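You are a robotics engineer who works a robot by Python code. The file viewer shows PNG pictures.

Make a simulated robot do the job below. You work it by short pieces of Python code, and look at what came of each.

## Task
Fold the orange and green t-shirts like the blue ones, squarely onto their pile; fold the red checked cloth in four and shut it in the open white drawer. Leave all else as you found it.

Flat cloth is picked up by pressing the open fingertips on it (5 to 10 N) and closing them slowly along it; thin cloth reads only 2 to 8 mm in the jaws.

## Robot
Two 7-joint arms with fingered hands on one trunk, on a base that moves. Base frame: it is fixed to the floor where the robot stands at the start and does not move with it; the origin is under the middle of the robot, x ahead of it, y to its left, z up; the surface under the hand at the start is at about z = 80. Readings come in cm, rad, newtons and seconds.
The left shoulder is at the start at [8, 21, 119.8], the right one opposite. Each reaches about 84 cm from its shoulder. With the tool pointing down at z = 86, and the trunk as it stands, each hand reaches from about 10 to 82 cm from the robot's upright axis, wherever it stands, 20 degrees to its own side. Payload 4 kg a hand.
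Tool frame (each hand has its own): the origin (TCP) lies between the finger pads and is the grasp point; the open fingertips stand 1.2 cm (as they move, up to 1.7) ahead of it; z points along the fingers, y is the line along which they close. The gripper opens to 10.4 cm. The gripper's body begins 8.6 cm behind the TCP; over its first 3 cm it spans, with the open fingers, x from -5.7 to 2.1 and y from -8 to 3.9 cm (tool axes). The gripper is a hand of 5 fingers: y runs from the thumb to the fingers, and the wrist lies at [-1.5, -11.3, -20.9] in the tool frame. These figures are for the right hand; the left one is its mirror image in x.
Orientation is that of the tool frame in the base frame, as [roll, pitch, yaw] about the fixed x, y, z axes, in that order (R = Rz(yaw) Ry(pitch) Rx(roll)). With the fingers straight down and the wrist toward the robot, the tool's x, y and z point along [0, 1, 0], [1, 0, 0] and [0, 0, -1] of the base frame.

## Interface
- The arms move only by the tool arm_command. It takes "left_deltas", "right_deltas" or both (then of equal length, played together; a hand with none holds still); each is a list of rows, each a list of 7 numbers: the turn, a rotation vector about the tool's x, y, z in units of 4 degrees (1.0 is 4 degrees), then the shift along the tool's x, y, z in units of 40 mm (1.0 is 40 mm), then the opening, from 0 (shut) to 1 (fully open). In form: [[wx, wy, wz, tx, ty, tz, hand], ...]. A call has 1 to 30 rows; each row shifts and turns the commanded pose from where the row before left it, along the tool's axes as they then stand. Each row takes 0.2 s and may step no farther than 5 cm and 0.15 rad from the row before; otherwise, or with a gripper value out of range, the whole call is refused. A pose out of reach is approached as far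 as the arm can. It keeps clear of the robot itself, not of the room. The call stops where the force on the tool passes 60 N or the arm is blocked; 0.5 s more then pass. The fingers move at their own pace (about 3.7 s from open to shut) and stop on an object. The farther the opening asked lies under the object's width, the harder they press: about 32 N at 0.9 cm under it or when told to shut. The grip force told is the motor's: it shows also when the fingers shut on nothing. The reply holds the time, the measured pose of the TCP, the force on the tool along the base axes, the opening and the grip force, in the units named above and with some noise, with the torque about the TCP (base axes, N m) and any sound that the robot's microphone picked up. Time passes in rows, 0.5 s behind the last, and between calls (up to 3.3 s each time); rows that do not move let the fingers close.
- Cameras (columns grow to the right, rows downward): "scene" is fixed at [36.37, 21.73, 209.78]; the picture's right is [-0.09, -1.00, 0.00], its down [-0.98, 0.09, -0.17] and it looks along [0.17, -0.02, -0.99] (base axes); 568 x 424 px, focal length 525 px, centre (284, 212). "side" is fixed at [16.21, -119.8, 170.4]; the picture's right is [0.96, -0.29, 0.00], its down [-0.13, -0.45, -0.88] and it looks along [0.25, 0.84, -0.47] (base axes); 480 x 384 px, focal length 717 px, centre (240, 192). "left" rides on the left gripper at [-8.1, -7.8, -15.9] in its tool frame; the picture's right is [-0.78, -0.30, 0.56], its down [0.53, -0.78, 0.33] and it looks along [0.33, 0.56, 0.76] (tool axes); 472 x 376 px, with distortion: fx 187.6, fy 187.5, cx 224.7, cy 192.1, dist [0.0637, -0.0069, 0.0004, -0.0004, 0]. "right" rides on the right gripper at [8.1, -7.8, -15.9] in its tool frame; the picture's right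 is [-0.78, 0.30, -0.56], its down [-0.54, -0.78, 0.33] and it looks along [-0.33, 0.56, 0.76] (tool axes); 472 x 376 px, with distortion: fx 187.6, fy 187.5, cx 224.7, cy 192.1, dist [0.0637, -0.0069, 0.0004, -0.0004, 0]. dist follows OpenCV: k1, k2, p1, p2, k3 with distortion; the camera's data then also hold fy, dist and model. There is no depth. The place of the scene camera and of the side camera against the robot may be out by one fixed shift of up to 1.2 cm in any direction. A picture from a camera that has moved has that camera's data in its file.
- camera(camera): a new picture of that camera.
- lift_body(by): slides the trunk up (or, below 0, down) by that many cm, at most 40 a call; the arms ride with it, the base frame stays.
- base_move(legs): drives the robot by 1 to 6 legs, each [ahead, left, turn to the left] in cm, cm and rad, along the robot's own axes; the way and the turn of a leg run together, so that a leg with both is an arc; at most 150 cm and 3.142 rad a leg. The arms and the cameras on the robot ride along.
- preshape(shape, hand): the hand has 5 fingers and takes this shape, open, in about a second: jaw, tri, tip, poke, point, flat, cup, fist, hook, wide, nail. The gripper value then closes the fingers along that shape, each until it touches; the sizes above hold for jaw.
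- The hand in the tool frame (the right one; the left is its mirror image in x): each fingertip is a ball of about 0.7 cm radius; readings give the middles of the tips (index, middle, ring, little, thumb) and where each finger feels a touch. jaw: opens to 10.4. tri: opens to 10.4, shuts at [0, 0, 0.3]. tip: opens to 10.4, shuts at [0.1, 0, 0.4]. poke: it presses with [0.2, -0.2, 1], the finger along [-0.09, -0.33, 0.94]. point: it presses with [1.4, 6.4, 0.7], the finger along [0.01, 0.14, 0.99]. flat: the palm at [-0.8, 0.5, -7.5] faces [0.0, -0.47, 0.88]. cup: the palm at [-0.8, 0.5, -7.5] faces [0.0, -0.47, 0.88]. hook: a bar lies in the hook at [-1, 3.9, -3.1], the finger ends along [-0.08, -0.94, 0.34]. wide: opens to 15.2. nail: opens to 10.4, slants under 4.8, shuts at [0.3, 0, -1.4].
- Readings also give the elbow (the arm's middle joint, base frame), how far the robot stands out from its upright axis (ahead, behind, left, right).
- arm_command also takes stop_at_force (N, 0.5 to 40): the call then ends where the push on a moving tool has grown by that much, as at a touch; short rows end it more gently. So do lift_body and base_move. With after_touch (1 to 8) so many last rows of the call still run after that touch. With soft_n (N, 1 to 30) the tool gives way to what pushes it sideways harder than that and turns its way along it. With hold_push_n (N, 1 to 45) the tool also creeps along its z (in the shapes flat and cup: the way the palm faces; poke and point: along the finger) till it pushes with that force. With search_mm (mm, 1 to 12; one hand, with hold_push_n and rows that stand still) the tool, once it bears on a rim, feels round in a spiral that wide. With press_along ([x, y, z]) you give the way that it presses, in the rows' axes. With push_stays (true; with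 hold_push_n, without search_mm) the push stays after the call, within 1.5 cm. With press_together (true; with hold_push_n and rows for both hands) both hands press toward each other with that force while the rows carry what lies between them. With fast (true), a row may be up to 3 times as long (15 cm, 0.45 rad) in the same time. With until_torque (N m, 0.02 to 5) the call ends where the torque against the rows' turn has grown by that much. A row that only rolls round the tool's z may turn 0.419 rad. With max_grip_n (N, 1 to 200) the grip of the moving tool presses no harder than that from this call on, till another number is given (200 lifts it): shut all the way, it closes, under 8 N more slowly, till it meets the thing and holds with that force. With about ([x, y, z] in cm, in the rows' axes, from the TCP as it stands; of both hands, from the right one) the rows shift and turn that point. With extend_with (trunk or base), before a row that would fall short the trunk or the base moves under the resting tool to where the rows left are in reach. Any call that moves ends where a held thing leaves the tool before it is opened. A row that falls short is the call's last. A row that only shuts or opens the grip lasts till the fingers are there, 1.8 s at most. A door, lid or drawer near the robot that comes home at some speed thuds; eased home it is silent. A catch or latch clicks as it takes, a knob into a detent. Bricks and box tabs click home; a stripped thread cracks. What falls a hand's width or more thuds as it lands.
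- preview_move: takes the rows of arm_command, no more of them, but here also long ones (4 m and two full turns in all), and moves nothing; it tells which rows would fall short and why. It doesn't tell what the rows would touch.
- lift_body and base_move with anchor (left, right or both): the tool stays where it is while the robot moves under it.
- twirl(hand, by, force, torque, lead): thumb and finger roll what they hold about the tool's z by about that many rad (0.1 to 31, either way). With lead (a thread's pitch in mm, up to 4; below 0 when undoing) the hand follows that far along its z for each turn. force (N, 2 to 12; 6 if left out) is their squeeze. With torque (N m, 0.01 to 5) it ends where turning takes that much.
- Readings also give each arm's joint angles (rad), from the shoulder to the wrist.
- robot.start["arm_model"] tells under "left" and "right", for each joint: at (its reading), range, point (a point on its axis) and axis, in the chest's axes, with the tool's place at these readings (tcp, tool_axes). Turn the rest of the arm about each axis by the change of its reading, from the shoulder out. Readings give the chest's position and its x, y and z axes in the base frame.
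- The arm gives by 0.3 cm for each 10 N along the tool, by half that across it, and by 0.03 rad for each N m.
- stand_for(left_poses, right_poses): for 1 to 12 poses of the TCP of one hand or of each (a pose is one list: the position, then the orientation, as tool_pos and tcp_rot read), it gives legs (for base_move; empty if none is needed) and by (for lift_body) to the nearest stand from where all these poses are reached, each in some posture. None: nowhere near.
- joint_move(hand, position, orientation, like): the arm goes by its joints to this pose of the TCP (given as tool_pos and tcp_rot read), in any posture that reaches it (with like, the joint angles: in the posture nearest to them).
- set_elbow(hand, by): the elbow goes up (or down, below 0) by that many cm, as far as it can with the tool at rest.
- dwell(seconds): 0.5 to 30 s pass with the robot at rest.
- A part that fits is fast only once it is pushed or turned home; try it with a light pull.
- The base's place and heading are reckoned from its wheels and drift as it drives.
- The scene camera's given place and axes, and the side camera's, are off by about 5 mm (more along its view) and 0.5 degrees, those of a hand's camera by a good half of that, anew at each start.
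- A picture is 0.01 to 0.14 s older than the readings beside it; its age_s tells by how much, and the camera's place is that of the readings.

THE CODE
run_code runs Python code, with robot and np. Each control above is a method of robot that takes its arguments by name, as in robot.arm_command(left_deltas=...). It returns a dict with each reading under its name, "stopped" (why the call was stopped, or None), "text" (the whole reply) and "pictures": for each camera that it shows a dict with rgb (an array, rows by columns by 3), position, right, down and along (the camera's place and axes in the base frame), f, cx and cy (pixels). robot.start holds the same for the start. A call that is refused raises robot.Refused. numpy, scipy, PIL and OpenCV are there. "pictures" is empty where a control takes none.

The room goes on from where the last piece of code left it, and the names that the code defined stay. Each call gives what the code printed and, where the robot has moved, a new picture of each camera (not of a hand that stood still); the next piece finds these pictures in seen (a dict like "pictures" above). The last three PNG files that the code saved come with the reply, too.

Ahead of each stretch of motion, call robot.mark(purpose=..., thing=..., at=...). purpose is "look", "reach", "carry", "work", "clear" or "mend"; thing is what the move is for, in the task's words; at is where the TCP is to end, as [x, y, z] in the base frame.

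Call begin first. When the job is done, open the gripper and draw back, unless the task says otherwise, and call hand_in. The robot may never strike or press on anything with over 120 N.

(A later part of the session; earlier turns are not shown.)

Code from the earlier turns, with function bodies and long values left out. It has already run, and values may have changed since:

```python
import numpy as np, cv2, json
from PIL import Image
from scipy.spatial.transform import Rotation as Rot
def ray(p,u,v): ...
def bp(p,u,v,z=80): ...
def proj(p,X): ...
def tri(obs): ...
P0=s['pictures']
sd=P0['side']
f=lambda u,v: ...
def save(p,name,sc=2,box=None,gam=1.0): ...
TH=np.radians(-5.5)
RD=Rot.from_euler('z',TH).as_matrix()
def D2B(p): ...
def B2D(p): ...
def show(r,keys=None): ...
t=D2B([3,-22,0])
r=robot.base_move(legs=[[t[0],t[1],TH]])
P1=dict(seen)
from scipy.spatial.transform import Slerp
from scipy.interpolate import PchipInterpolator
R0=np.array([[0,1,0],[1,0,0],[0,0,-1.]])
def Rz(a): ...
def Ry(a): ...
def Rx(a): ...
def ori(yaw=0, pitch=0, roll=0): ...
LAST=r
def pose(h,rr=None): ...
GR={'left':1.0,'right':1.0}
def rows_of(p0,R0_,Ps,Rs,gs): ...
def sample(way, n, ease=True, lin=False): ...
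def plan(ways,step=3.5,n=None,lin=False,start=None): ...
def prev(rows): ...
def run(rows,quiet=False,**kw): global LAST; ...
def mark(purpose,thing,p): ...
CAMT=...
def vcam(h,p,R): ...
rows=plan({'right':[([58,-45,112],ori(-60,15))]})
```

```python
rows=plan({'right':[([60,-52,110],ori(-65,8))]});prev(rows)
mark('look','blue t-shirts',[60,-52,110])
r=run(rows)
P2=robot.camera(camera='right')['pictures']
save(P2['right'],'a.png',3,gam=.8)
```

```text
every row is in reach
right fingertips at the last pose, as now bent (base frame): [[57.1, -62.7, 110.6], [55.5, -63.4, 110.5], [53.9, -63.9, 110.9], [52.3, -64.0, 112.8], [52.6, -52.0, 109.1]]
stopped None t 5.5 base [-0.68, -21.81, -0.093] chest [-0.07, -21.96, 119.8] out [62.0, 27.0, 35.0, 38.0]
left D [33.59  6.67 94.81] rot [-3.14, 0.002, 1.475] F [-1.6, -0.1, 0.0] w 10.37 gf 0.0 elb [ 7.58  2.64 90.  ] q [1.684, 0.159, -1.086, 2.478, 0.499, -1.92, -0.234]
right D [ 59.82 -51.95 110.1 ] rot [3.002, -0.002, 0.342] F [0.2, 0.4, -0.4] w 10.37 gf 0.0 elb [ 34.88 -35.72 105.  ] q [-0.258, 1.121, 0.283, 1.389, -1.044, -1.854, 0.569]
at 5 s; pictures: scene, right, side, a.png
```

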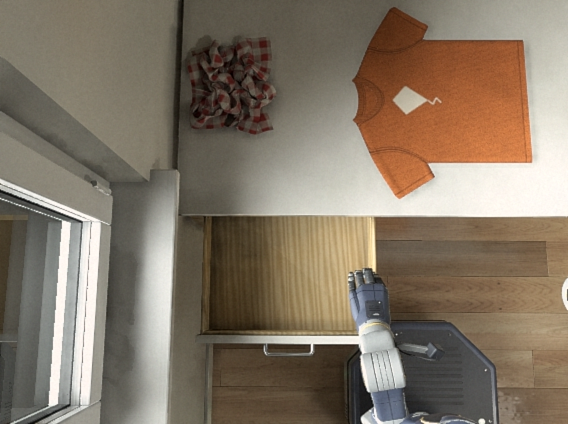

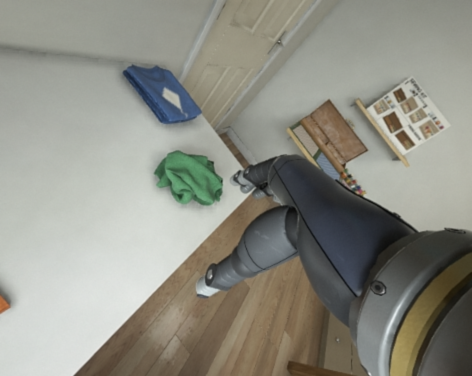

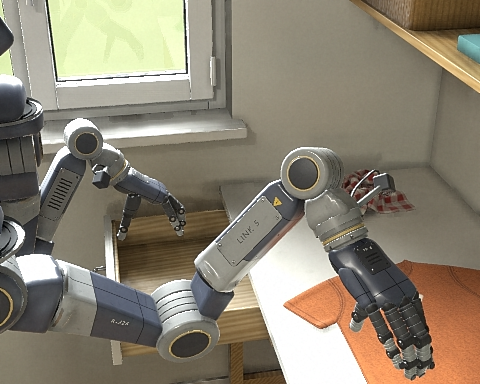

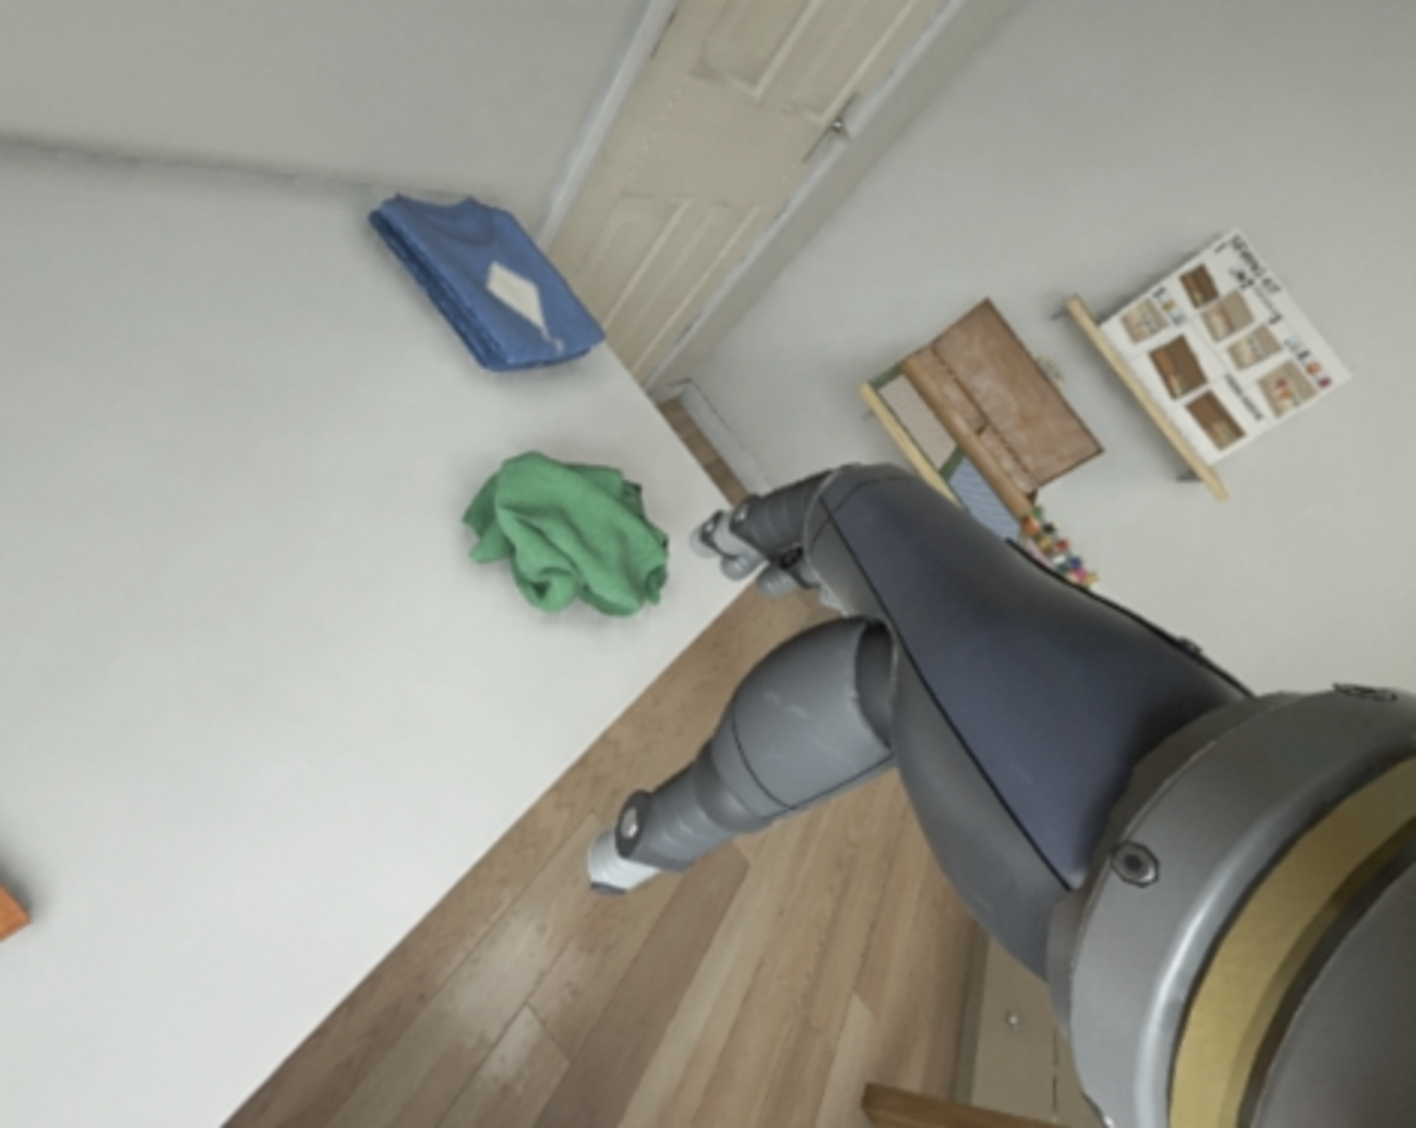

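```python
def ortho(p,u0,u1,w0,w1,z=80,k=10,name=None,gam=.8,grid=5):
    # picture: up = +u (away from robot), left = +w
    us=u1-(np.arange(int((u1-u0)*k))+.5)/k; ws=w1-(np.arange(int((w1-w0)*k))+.5)/k
    U,W=np.meshgrid(us,ws,indexing='ij')
    X=np.stack([U,W,np.full_like(U,z)],-1).reshape(-1,3)@RD.T
    q=proj(p,X); 
    Xc=X-np.array(p['position']); cz=(Xc@np.array(p['along']))/np.linalg.norm(Xc,axis=1)
    q[cz<0.4,:2]=-10
    im=cv2.remap(np.asarray(p['rgb']).astype(np.uint8),q[:,0].reshape(U.shape).astype(np.float32),q[:,1].reshape(U.shape).astype(np.float32),cv2.INTER_CUBIC)
    im=((im/255.)**gam*255).astype(np.uint8)
    raw=im.copy()
    if grid:
        ov=im.copy()
        for u in range(int(np.ceil(u0/grid))*grid,int(u1)+1,grid):
            y=int((u1-u)*k);cv2.line(ov,(0,y),(im.shape[1],y),(255,255,0) if u%10 else (0,255,255),1)
        for w in range(int(np.ceil(w0/grid))*grid,int(w1)+1,grid):
            x=int((w1-w)*k);cv2.line(ov,(x,0),(x,im.shape[0]),(255,255,0) if w%10 else (0,255,255),1)
        im=cv2.addWeighted(im,.75,ov,.25,0)
        for u in range(int(np.ceil(u0/grid))*grid,int(u1)+1,grid): cv2.putText(im,str(u),(2,int((u1-u)*k)+4),0,.45,(200,0,200),1,cv2.LINE_AA)
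        for w in range(int(np.ceil(w0/grid))*grid,int(w1)+1,grid): cv2.putText(im,str(w),(int((w1-w)*k)-14,12),0,.42,(200,0,200),1,cv2.LINE_AA)
    if name: Image.fromarray(im).save(name)
    return raw if not name else im
ortho(P2['right'],50,122,-140,-60,z=84,k=14,name='a.png')
save(P2['right'],'b.png',10,(110,50,220,140))
ortho(seen['scene'],50,120,-45,55,z=80.5,k=13,name='c.png');
g=lambda u,v:(u/3-.33,v/3-.33)
for n,(u,v,z) in dict(e1=(225,1127,80),e2=(760,575,80),r1=(650,390,80),r2=(740,505,80),pileBL=(372,225,80),pileFL=(485,370,80),wall=(0,135,80),wall2=(350,180,80)).items(): print(n,B2D(bp(P2['right'],*g(u,v),z=z)))
```

```text
e1 [ 54.41 -38.29  80.  ]
e2 [  54.36 -101.83   80.  ]
r1 [  84.18 -107.93   80.  ]
r2 [  63.55 -108.39   80.  ]
pileBL [110.9  -84.39  80.  ]
pileFL [ 92.16 -84.36  80.  ]
wall [116.91 -60.18  80.  ]
wall2 [116.64 -85.98  80.  ]
at 5 s; pictures: a.png, b.png, c.png
```

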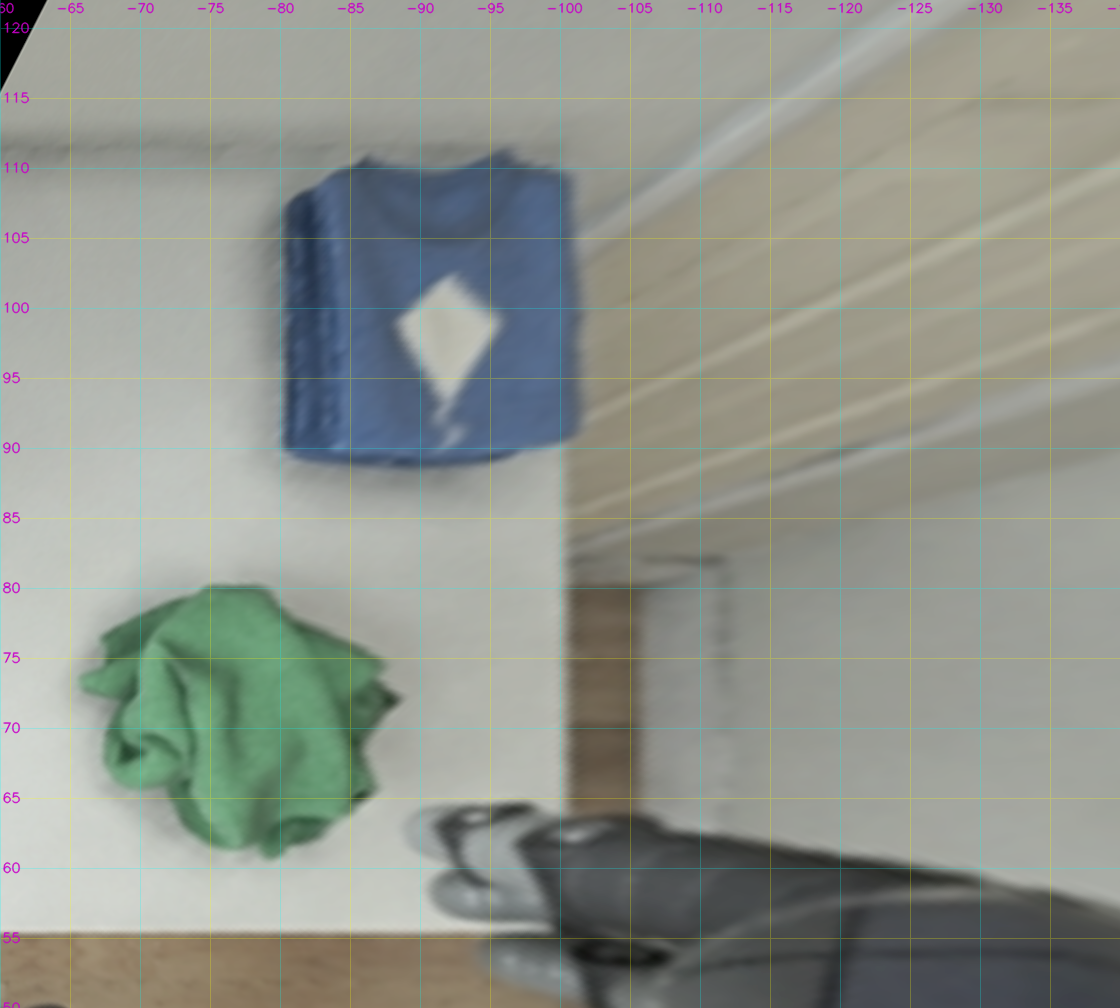

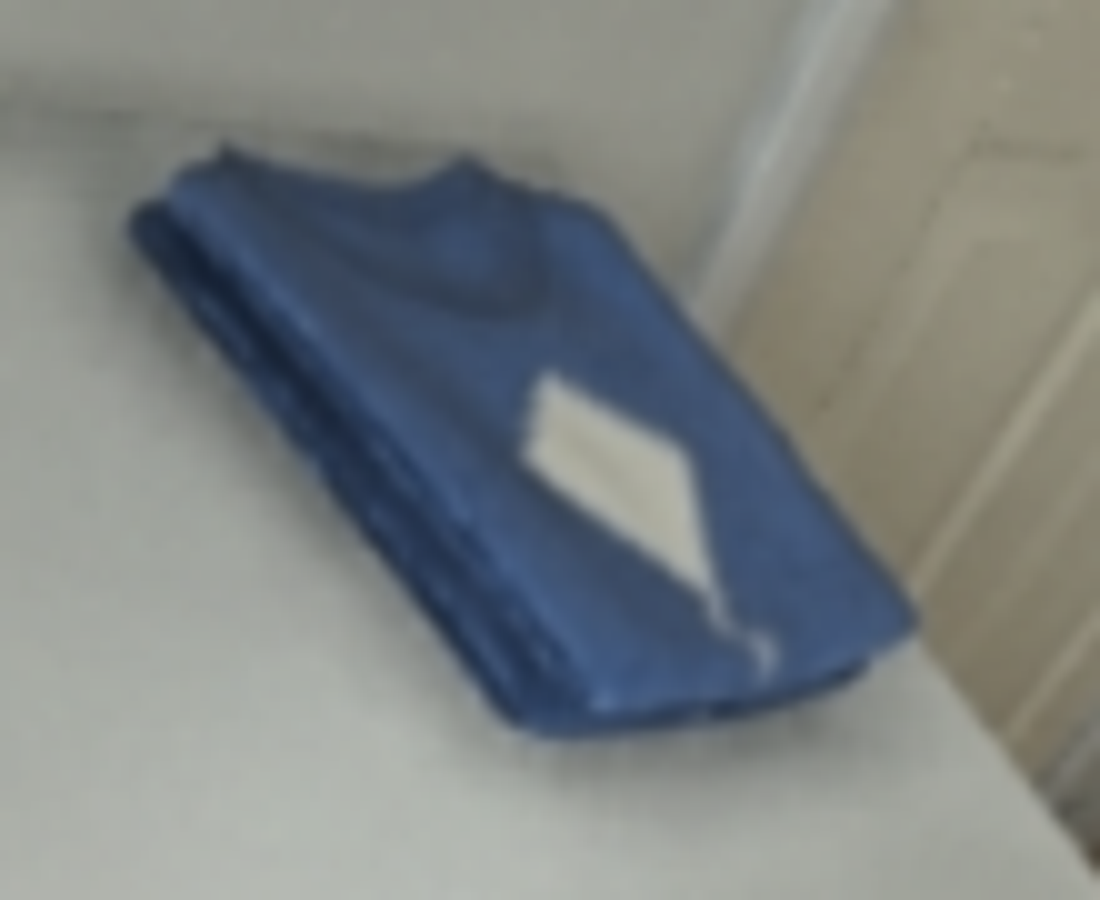

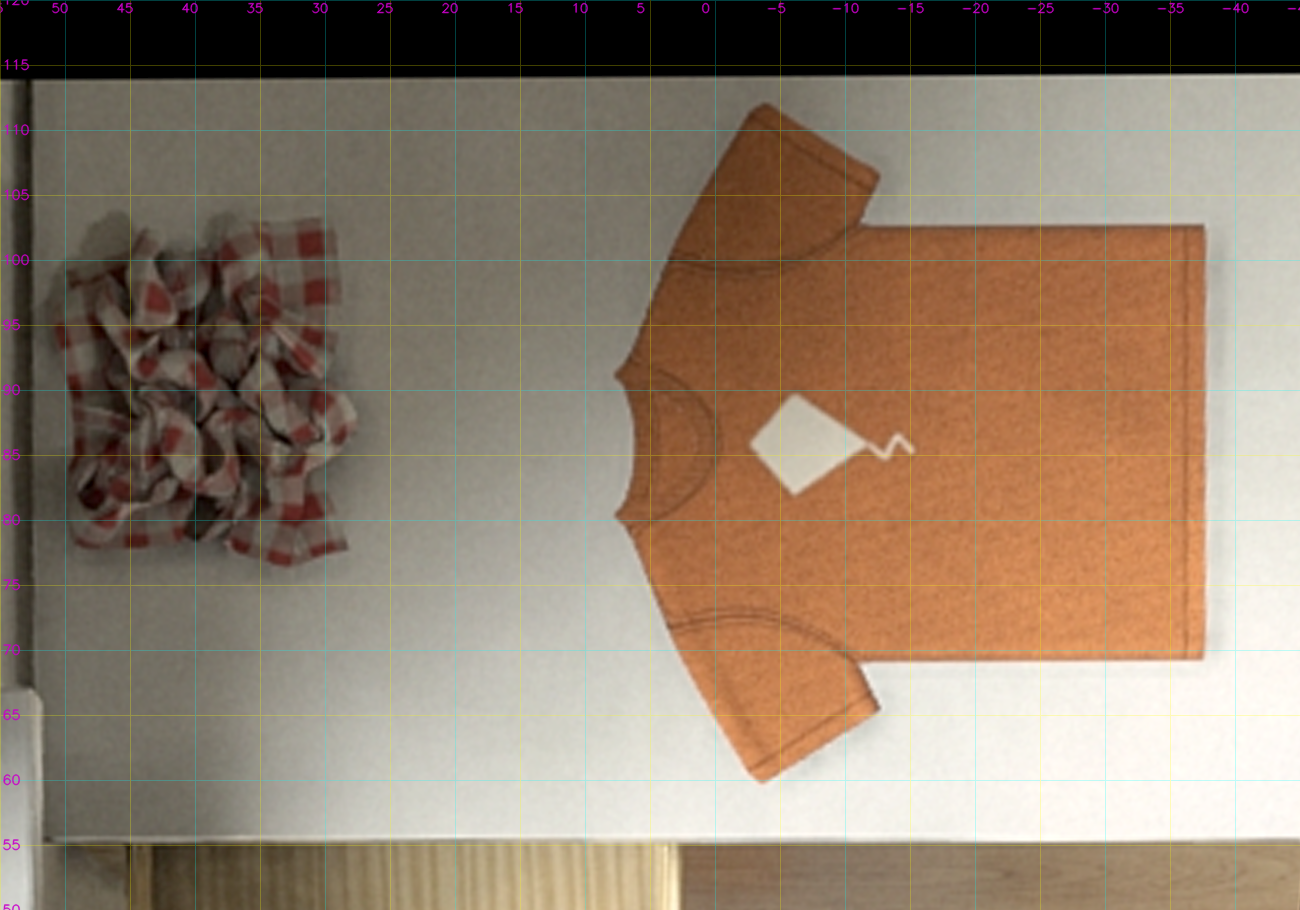

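```python
def atu(p,px,py,u):
    d=RD.T@ray(p,px,py);o=B2D(p['position']);return o+d*(u-o[0])/d[0]
def atw(p,px,py,w):
    d=RD.T@ray(p,px,py);o=B2D(p['position']);return o+d*(w-o[1])/d[1]
for u in(85,90,95,100): print('shelf low front edge',atu(sd,280+418/6,0,u),atu(sd,479,558/6,u))
print('shelf hits wall w=53',atw(sd,280+418/6,0,53))
# base front
for z in(20,30,35): print('base',B2D(bp(seen['scene'],400,321,z)),B2D(bp(seen['scene'],455,321,z)),B2D(bp(seen['scene'],496,365,z)),B2D(bp(seen['scene'],347,365,z)))
L=P1['left']
for z in(10,15,20,25): print('low shelf',B2D(bp(L,236+235/5,880/5,z)),B2D(bp(L,236+1178/5,285/5,z)))
for z in(77.5,): print('drawer',[B2D(bp(seen['scene'],a,b,z)) for a,b in[(196,336),(383,336),(383,343),(202,332),(378,332),(375,218),(205,218),(265,354),(313,354)]])
print(B2D(r['chest position']))
save(P1['right'],'a.png',5,(20,10,290,230))
save(seen['side'],'b.png',1)
save(P0['side'],'c.png',6,(270,240,480,384))
```

```text
shelf low front edge [ 85.    42.37 130.96] [ 85.   -20.27 130.87]
shelf low front edge [ 90.    56.32 127.52] [ 90.   -11.78 127.43]
shelf low front edge [ 95.    70.27 124.08] [ 95.    -3.3  123.99]
shelf low front edge [100.    84.22 120.65] [100.     5.19 120.54]
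shelf hits wall w=53 [ 88.81  53.   128.34]
base [ 27.47 -16.    20.  ] [ 27.56 -35.49  20.  ] [ 12.56 -49.06  20.  ] [12.31  3.   20.  ]
base [ 27.82 -13.84  30.  ] [ 27.9  -32.29  30.  ] [ 13.69 -45.15  30.  ] [13.46  4.17 30.  ]
base [ 27.99 -12.75  35.  ] [ 28.08 -30.7   35.  ] [ 14.26 -43.19  35.  ] [14.04  4.75 35.  ]
low shelf [84.48  3.74 10.  ] [ 84.5  -80.81  10.  ]
low shelf [81.56  3.48 15.  ] [ 81.59 -76.88  15.  ]
low shelf [78.65  3.22 20.  ] [ 78.68 -72.95  20.  ]
low shelf [75.74  2.96 25.  ] [ 75.77 -69.01  25.  ]
drawer [array([25.64, 46.7 , 77.5 ]), array([25.85,  0.75, 77.5 ]), array([24.18,  0.79, 77.5 ]), array([26.6 , 45.26, 77.5 ]), array([26.8 ,  1.95, 77.5 ]), array([55.2,  2. , 77.5]), array([55.  , 45.37, 77.5 ]), array([21.43, 29.7 , 77.5 ]), array([21.48, 17.97, 77.5 ])]
[  2.04 -21.87 119.8 ]
at 5 s; pictures: a.png, b.png, c.png
```

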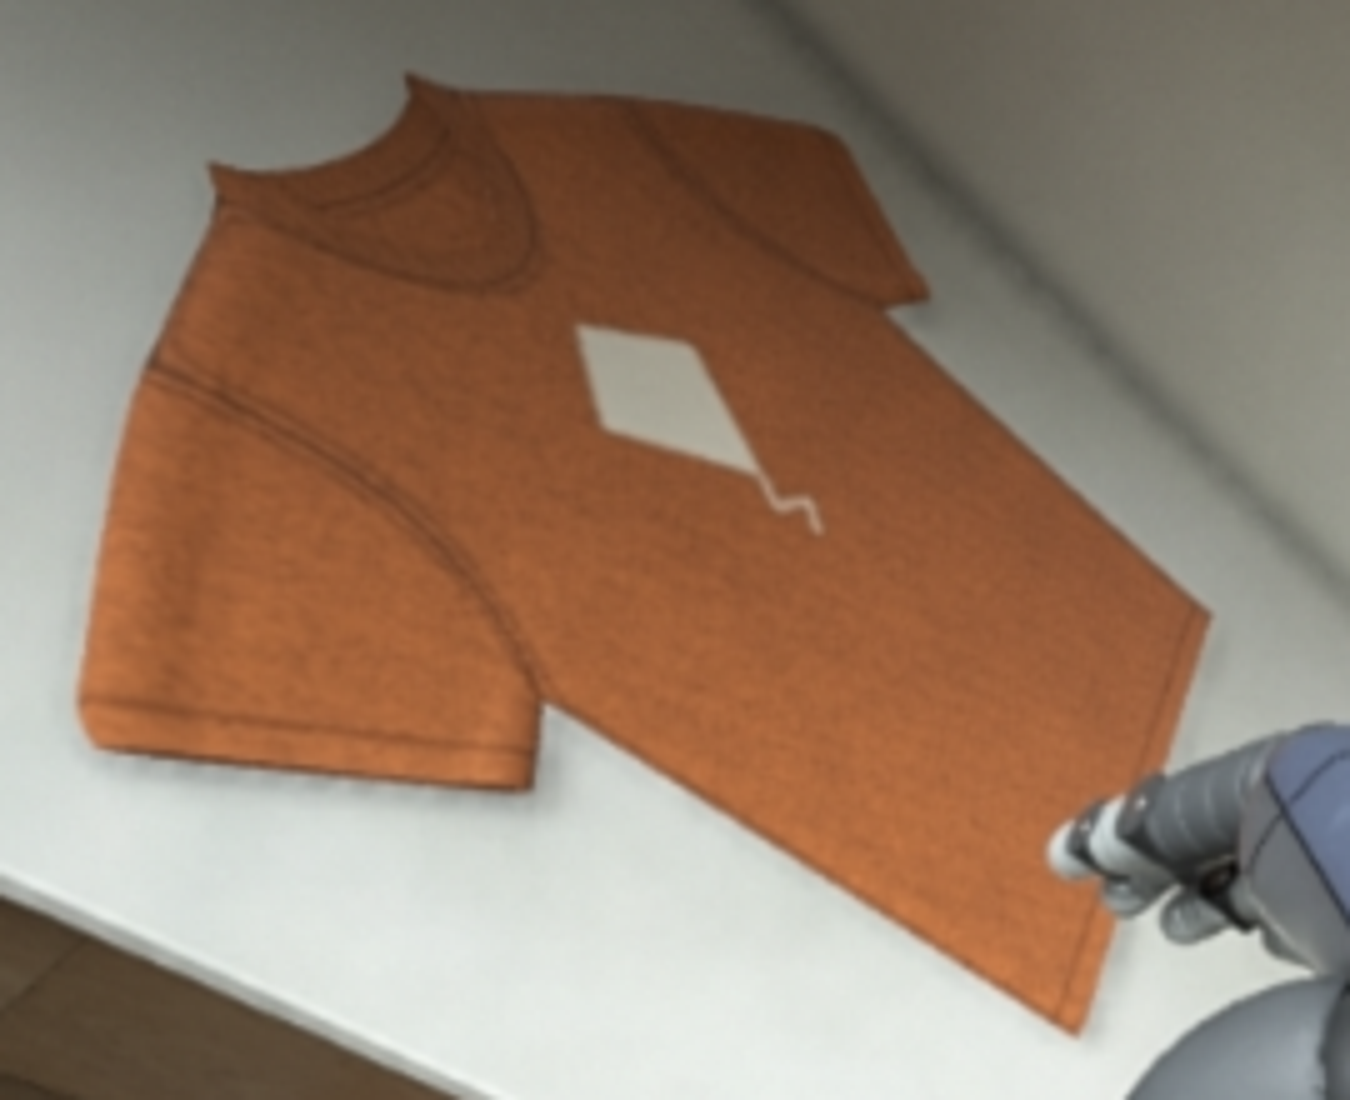

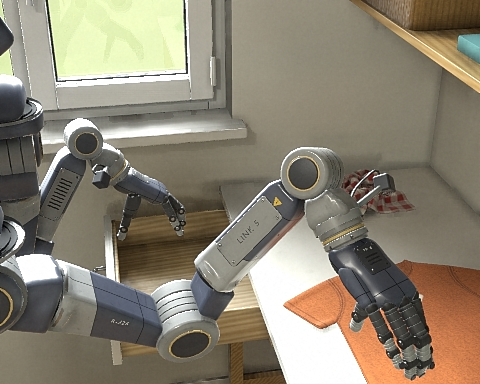

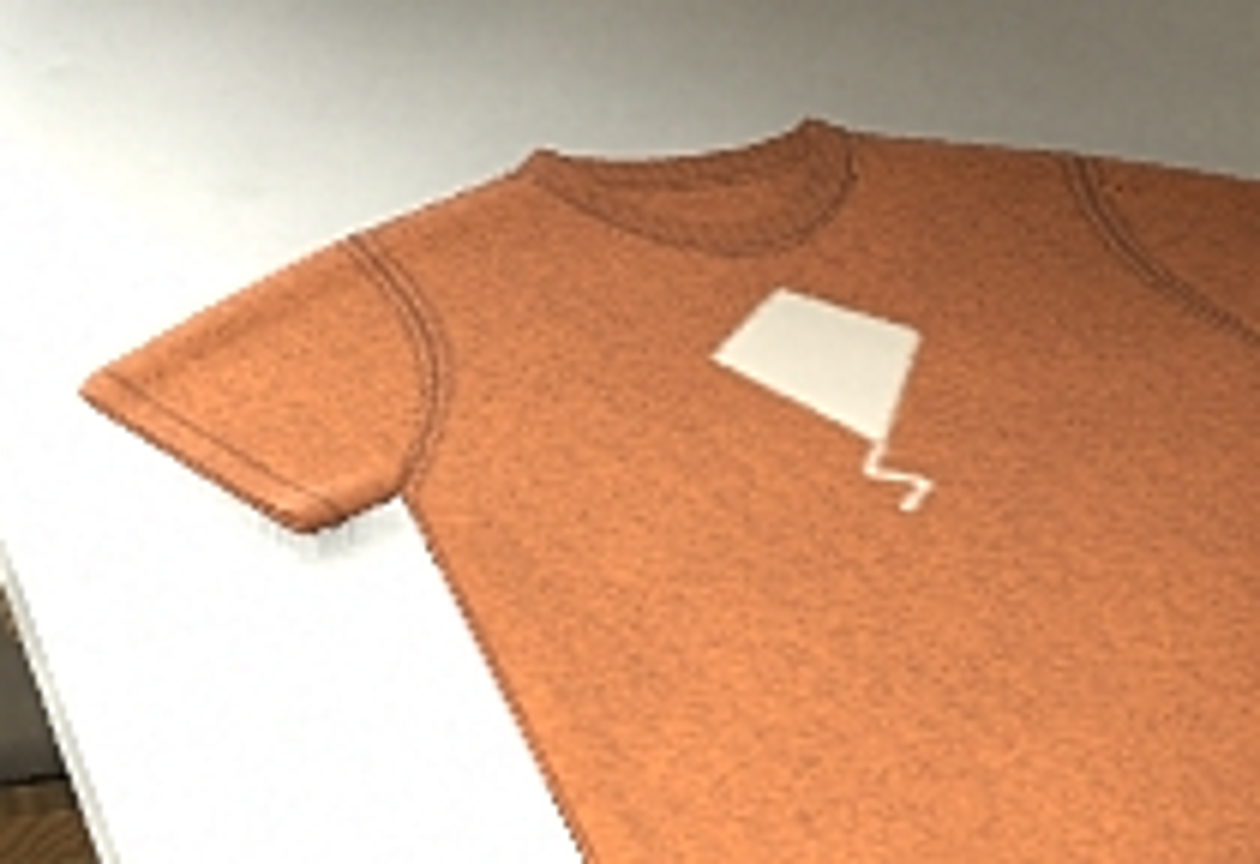

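```python
AM=robot.start['arm_model']
def fk(h,q):
    m=AM[h];R=np.eye(3);t=np.zeros(3);pts=[]
    for i in range(7):
        p=np.array(m['point'][i]);a=np.array(m['axis'][i]);pts.append(R@p+t)
        Ri=Rot.from_rotvec(a/np.linalg.norm(a)*(q[i]-m['at'][i])).as_matrix()
        t=t+R@(p-Ri@p);R=R@Ri
    return R@np.array(m['tcp'])+t,R@np.array(m['tool_axes']).T,np.array(pts)
def chest(rr=None):
    rr=rr or LAST
    return B2D(rr['chest position']),RD.T@np.array(rr['chest axes']).T
cp,cR=chest()
for h in('left','right'):
    p,R,pts=fk(h,LAST[h+'_joint angles']);print(cp+cR@p,pose(h)[0],Rot.from_matrix((cR@R).T@pose(h)[1]).magnitude(),np.linalg.norm(pts[3]-pts[1]),np.linalg.norm(pts[5]-pts[3]),np.linalg.norm(pts[6]-pts[5]))
    print((cp+pts@cR.T))
from scipy.optimize import least_squares
def ik(h,p,R,base,q0=None):
    # base=(u,w,heading deg,chest z)
    cR=Rz(base[2]);cp=np.array([base[0],base[1],base[3]])
    pl=cR.T@(np.array(p)-cp);Rl=cR.T@R;rg=np.array(AM[h]['range'])
    q0=np.clip(np.array(q0 if q0 is not None else LAST[h+'_joint angles']),rg[:,0]+.03,rg[:,1]-.03)
    def e(q):
        a,b,_=fk(h,q);return np.r_[a-pl,30*Rot.from_matrix(b.T@Rl).as_rotvec(),.15*(q-q0)]
    o=least_squares(e,q0,bounds=(rg[:,0]+.02,rg[:,1]-.02));pts=cp+fk(h,o.x)[2]@cR.T
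    return o.x,np.linalg.norm(o.fun[:6]),pts
for base in[(30,-42,0,119.8),(30,-44,15,119.8),(28,-46,20,119.8)]:
    for h,p,y in[('right',[100,-35,81.5],45),('right',[100,-35,81.5],60),('left',[72,-35,81.5],20),('left',[72,-35,81.5],45)]:
        q,e,pts=ik(h,p,ori(y),base,robot.start['right_joint angles'] if h=='right' else [0.65,.78,-.3,1.64,.43,-1.74,-.15]);print(base,h,y,round(e,2),q,'elb',pts[3],'wr',pts[5])
for px,py in[(27,70),(42,120),(40,200),(20,300),(236,350),(243,350)]: print(px,py,atw(P1['side'],px,py,-22))
print(atu(P1['side'],229,360,58),atu(P1['side'],229,360,80))
```

```text
[33.41  6.63 94.92] [33.59  6.67 94.81] 0.0025399276684951763 30.0675724960756 30.07668057664255 6.996056031793915
[[  9.83  -0.98 126.81]
 [  9.82  -0.97 119.81]
 [  9.66   0.44 110.93]
 [  7.62   2.64  90.05]
 [ 11.37   3.67  99.05]
 [ 22.07   8.13 115.85]
 [ 26.27   8.13 110.26]]
[ 59.6  -52.02 110.21] [ 59.82 -51.95 110.1 ] 0.0018480295260087966 30.07247437323736 30.065516703832014 7.010071326313304
[[  9.79 -42.98 126.8 ]
 [  9.79 -42.97 119.8 ]
 [ 17.63 -40.9  115.88]
 [ 34.97 -35.77 105.02]
 [ 39.42 -37.43 113.6 ]
 [ 52.16 -39.87 129.34]
 [ 54.29 -44.35 124.39]]
(30, -42, 0, 119.8) right 45 0.94 [-0.35  1.25  0.55  0.05 -0.13 -0.74 -0.69] elb [ 63.72 -52.58 108.85] wr [ 91.95 -44.37 102.52]
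(30, -42, 0, 119.8) right 60 2.52 [-0.32  1.26  0.63  0.05 -0.05 -0.84 -1.04] elb [ 64.09 -53.28 109.08] wr [ 92.63 -46.22 102.76]
(30, -42, 0, 119.8) left 20 0.0 [ 0.12  0.14 -0.8   1.84 -0.45 -1.58  0.96] elb [ 40.35 -19.33  89.94] wr [ 60.83 -37.47 102.43]
(30, -42, 0, 119.8) left 45 0.0 [-0.06  0.31 -0.77  1.68 -0.45 -1.89  1.44] elb [ 45.71 -20.18  90.85] wr [ 62.92 -41.96 102.42]
(30, -44, 15, 119.8) right 45 0.0 [-0.22  0.98  0.45  0.61  0.01 -1.   -0.67] elb [ 63.66 -50.45 101.53] wr [ 93.03 -44.08 102.43]
(30, -44, 15, 119.8) right 60 0.01 [-0.15  1.08  0.53  0.41  0.07 -1.05 -1.01] elb [ 66.11 -51.04 104.3 ] wr [ 95.61 -45.58 102.43]
(30, -44, 15, 119.8) left 20 0.0 [-0.09  0.33 -0.83  1.68 -0.3  -1.55  0.97] elb [ 40.1  -18.91  91.  ] wr [ 60.83 -37.47 102.43]
(30, -44, 15, 119.8) left 45 0.0 [-0.29  0.46 -0.77  1.52 -0.34 -1.82  1.43] elb [ 44.23 -20.66  92.35] wr [ 62.92 -41.96 102.42]
(28, -46, 20, 119.8) right 45 0.0 [-0.14  1.01  0.46  0.54 -0.01 -0.97 -0.66] elb [ 63.75 -50.91 102.39] wr [ 93.03 -44.08 102.43]
(28, -46, 20, 119.8) right 60 0.01 [-0.06  1.13  0.55  0.32  0.04 -1.   -1.01] elb [ 66.34 -51.72 105.45] wr [ 95.61 -45.58 102.43]
(28, -46, 20, 119.8) left 20 0.0 [-0.16  0.42 -0.79  1.58 -0.22 -1.49  0.93] elb [ 38.6  -20.19  91.86] wr [ 60.83 -37.47 102.43]
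(28, -46, 20, 119.8) left 45 0.0 [-0.33  0.54 -0.74  1.42 -0.29 -1.74  1.39] elb [ 42.24 -22.11  93.32] wr [ 62.92 -41.96 102.42]
27 70 [ 17.41 -22.   139.56]
42 120 [ 18.44 -22.   132.3 ]
40 200 [ 16.57 -22.   119.85]
20 300 [ 11.32 -22.   102.56]
236 350 [ 45.66 -22.    86.83]
243 350 [ 46.91 -22.    86.62]
[58.   55.54 15.38] [ 80.   180.99 -96.86]
at 5 s; pictures: none, as the robot has not moved
```

```python
X,e=tri([(P0['left'],1040/2.5,75/2.5),(P1['left'],236+220/5,850/5)]);print(B2D(X),e)
X,e=tri([(P0['right'],657/2.5,850/2.5),(P1['right'],697/3,925/3)]);print(B2D(X),e)
save(P0['left'],'a.png',8,(350,0,472,120),gam=.7)
save(P1['left'],'b.png',10,(240,110,330,200),gam=.6)
save(P0['side'],'c.png',6,(150,300,330,384),gam=.6)
```

```text
[47.75  0.83 80.23] [array([15.9,  9.4]), array([-10.7,  -7.5])]
[ 58.34 -95.67   8.08] [array([ 0.1, -0.4]), array([-0.1,  0.4])]
at 5 s; pictures: a.png, b.png, c.png
```

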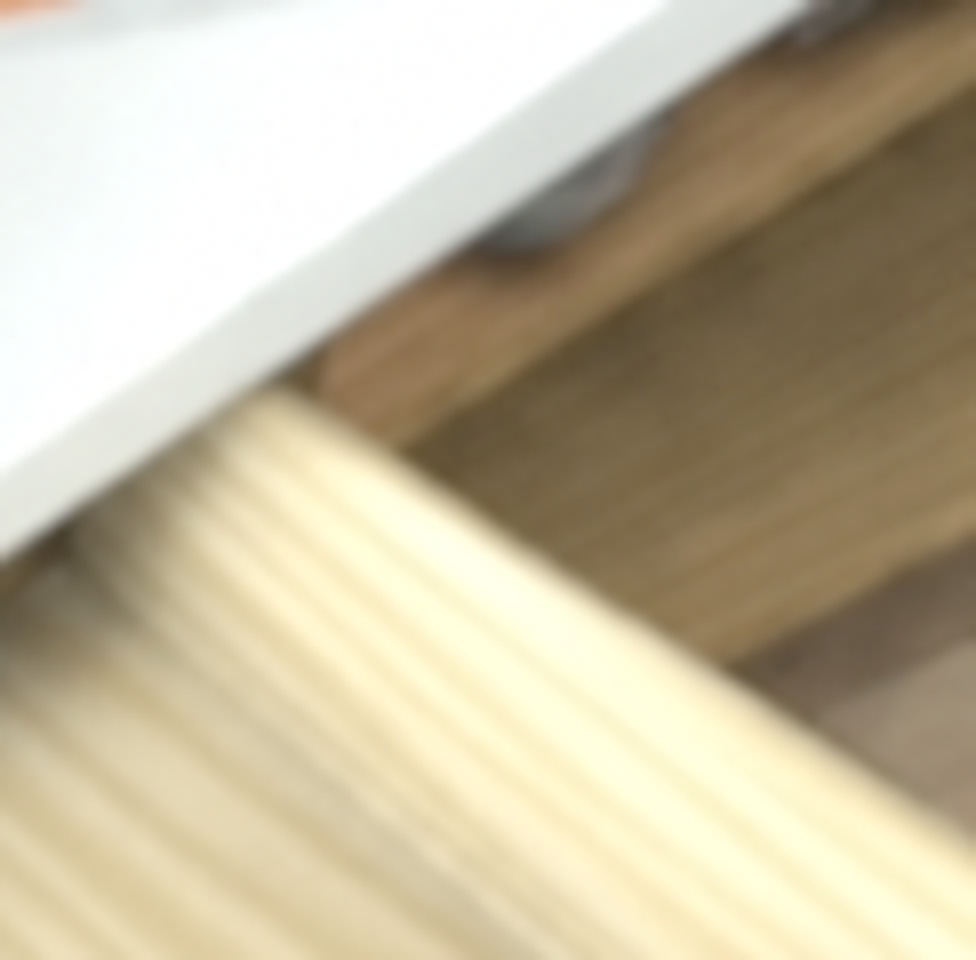

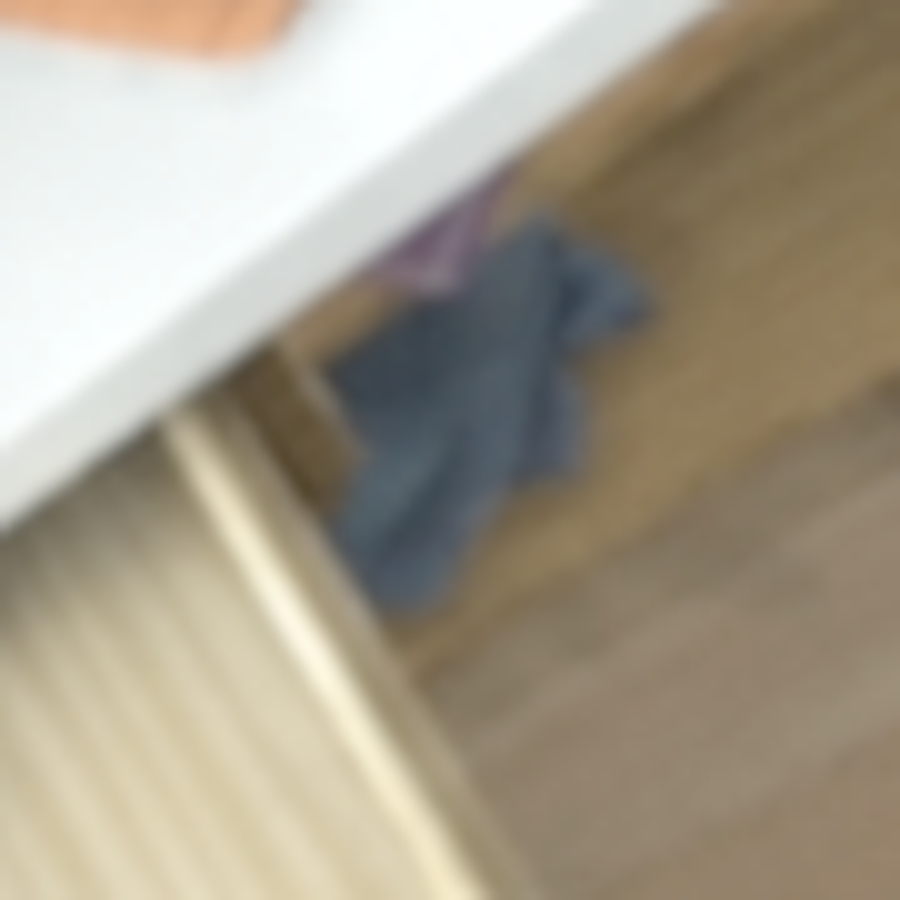

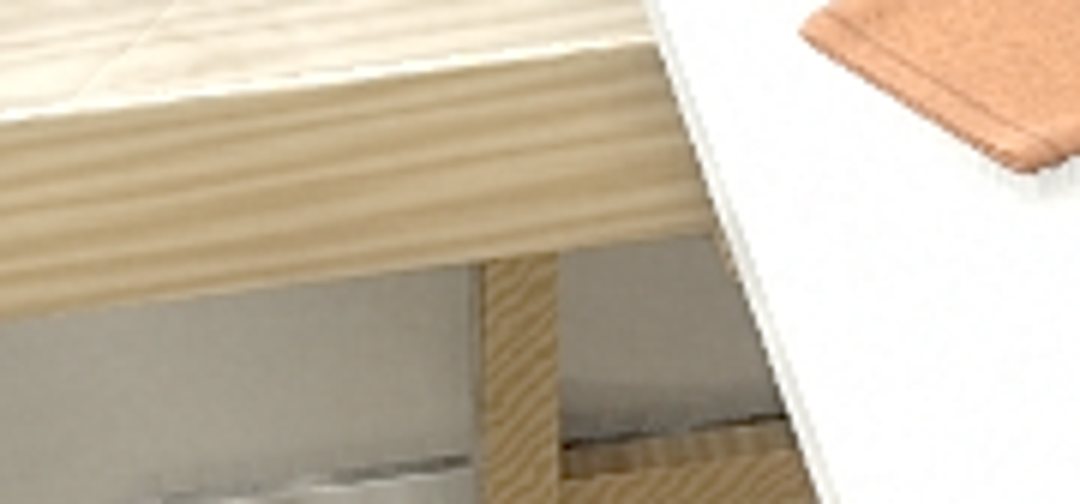

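```python
def basepose(rr=None):
    rr=rr or LAST;x,y,a=rr['robot x, y, heading'];p=B2D([x,y,0]);return np.array([p[0],p[1],np.degrees(a-TH)])
def rel(p,R,B1,B0=None):
    # pose to take now so that it is (p,R) once the base stands at B1
    B0=basepose() if B0 is None else B0
    M=Rz(B0[2]-B1[2]);return M@(np.array(p,float)-[B1[0],B1[1],0])+[B0[0],B0[1],0],M@R
def drive(*Bs,quiet=False,**kw):
    global LAST
    B0=basepose();legs=[]
    for B1 in Bs:
        d=Rz(-B0[2])@np.array([B1[0]-B0[0],B1[1]-B0[1],0]);a=np.radians(B1[2]-B0[2])
        if abs(a)>1e-3:
            V=np.array([[np.sin(a),-(1-np.cos(a))],[1-np.cos(a),np.sin(a)]])/a; d[:2]=np.linalg.solve(V,d[:2])
        legs.append([float(d[0]),float(d[1]),float(a)]);B0=np.array(B1,float)
    LAST=robot.base_move(legs=legs,**kw)
    if not quiet: show(LAST);print('base D',basepose())
    return LAST
print(basepose())
for n,(a,b) in dict(hemF=(786,399),hemN=(707,651),pitN=(386,452),neckN=(187,128)).items(): print(n,B2D(bp(P1['right'],*g(a,b),z=80.4)))
B1=(31,-43,12)
pr=rel([98.5,-35,90],ori(45),B1);pl=rel([71.5,-34,90],ori(20),B1);print(pr[0],pl[0])
rows=plan({'right':[(*pr,.4)],'left':[(*pl,.4)]},step=3);prev(rows)
ex=plan({'right':[(*rel([99.6,-34.6,81],ori(45),B1),.4)],'left':[(*rel([72.8,-34.5,81],ori(20),B1),.4)]},n=3,start={'right':pr,'left':pl})
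prev({h:rows[h]+ex[h] for h in rows});print(len(rows['right']))
```

```text
[  1.41 -21.77   0.17]
hemF [101.46 -37.28  80.4 ]
hemN [ 68.79 -37.33  80.4 ]
pitN [ 68.3  -11.24  80.4 ]
neckN [79.78  7.36 80.4 ]
[ 69.12 -27.78  90.  ] [ 42.9  -21.27  90.  ]
every row is in reach
left fingertips at the last pose, as now bent (base frame): [[46.3, -25.7, 89.7], [46.3, -24.0, 89.6], [46.4, -22.3, 90.0], [46.0, -20.8, 91.9], [34.6, -25.6, 89.8]]
right fingertips at the last pose, as now bent (base frame): [[71.1, -31.1, 89.7], [71.9, -32.6, 89.6], [72.7, -34.1, 90.0], [73.2, -35.5, 91.9], [61.0, -37.1, 89.8]]
every row is in reach
left fingertips at the last pose, as now bent (base frame): [[47.4, -26.6, 80.7], [47.5, -24.8, 80.6], [47.5, -23.1, 81.0], [47.1, -21.7, 82.9], [35.7, -26.5, 80.8]]
right fingertips at the last pose, as now bent (base frame): [[72.2, -31.1, 80.7], [73.1, -32.5, 80.6], [73.9, -34.0, 81.0], [74.4, -35.5, 82.9], [62.1, -37.0, 80.8]]
19
at 5 s; pictures: scene, side
```

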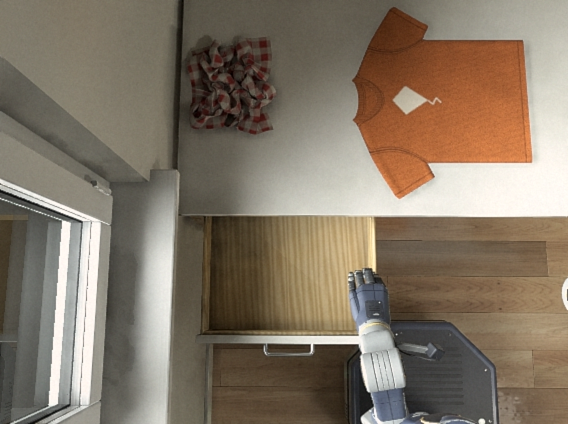

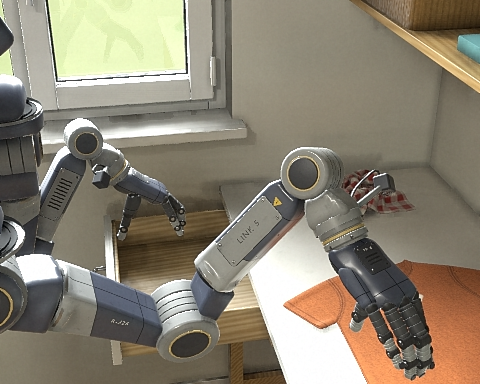

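```python
mark('reach','orange t-shirt',[98.5,-35,90])
r=run(rows)
if not r['stopped']: r=drive(B1)
def pics(*names):
    out={}
    for n in names or('scene','side','left','right'): out[n]=robot.camera(camera=n)['pictures'][n]
    return out
P=pics()
a=ortho(P['right'],62,110,-48,-12,z=80.4,k=14,name='a.png');b=ortho(P['left'],62,110,-48,-12,z=80.4,k=14,name='a.png');c=ortho(P['scene'],62,110,-48,-12,z=80.4,k=14,name='a.png')
Image.fromarray(np.hstack([a,b,c])).save('a.png')
```

```text
stopped None t 10.2 base [-0.68, -21.81, -0.093] chest [0.01, -22.01, 119.81] out [74.0, 27.0, 32.0, 29.0]
left D [ 42.77 -21.34  90.04] rot [-3.142, -0.005, 1.613] F [-0.7, -0.1, -0.2] w 4.25 gf 0.0 elb [24.97  2.51 94.1 ] q [0.108, 0.569, -1.114, 1.93, -0.086, -1.915, 1.107]
right D [ 69.18 -27.86  89.94] rot [-3.14, 0.0, 2.049] F [-0.4, -0.9, 0.1] w 4.11 gf 0.0 elb [ 31.81 -35.11 101.  ] q [-0.311, 0.956, 0.353, 0.935, 0.038, -1.295, -0.559]
stopped None t 13.2 base [27.18, -46.23, 0.108] chest [27.73, -46.25, 119.81] out [74.0, 27.0, 32.0, 29.0]
left D [ 71.73 -34.63  90.04] rot [-3.142, -0.002, 1.817] F [-1.1, -0.3, -1.0] w 4.25 gf 0.0 elb [ 49.35 -14.84  94.  ] q [0.11, 0.567, -1.114, 1.932, -0.087, -1.913, 1.108]
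right D [ 98.93 -35.68  89.97] rot [-3.14, 0.0, 2.252] F [0.1, -0.4, -0.1] w 4.11 gf 0.0 elb [ 63.82 -50.32 101.  ] q [-0.311, 0.956, 0.353, 0.937, 0.038, -1.295, -0.559]
base D [ 31.49 -43.41  11.69]
at 13 s; pictures: scene, right, left, side, a.png
```

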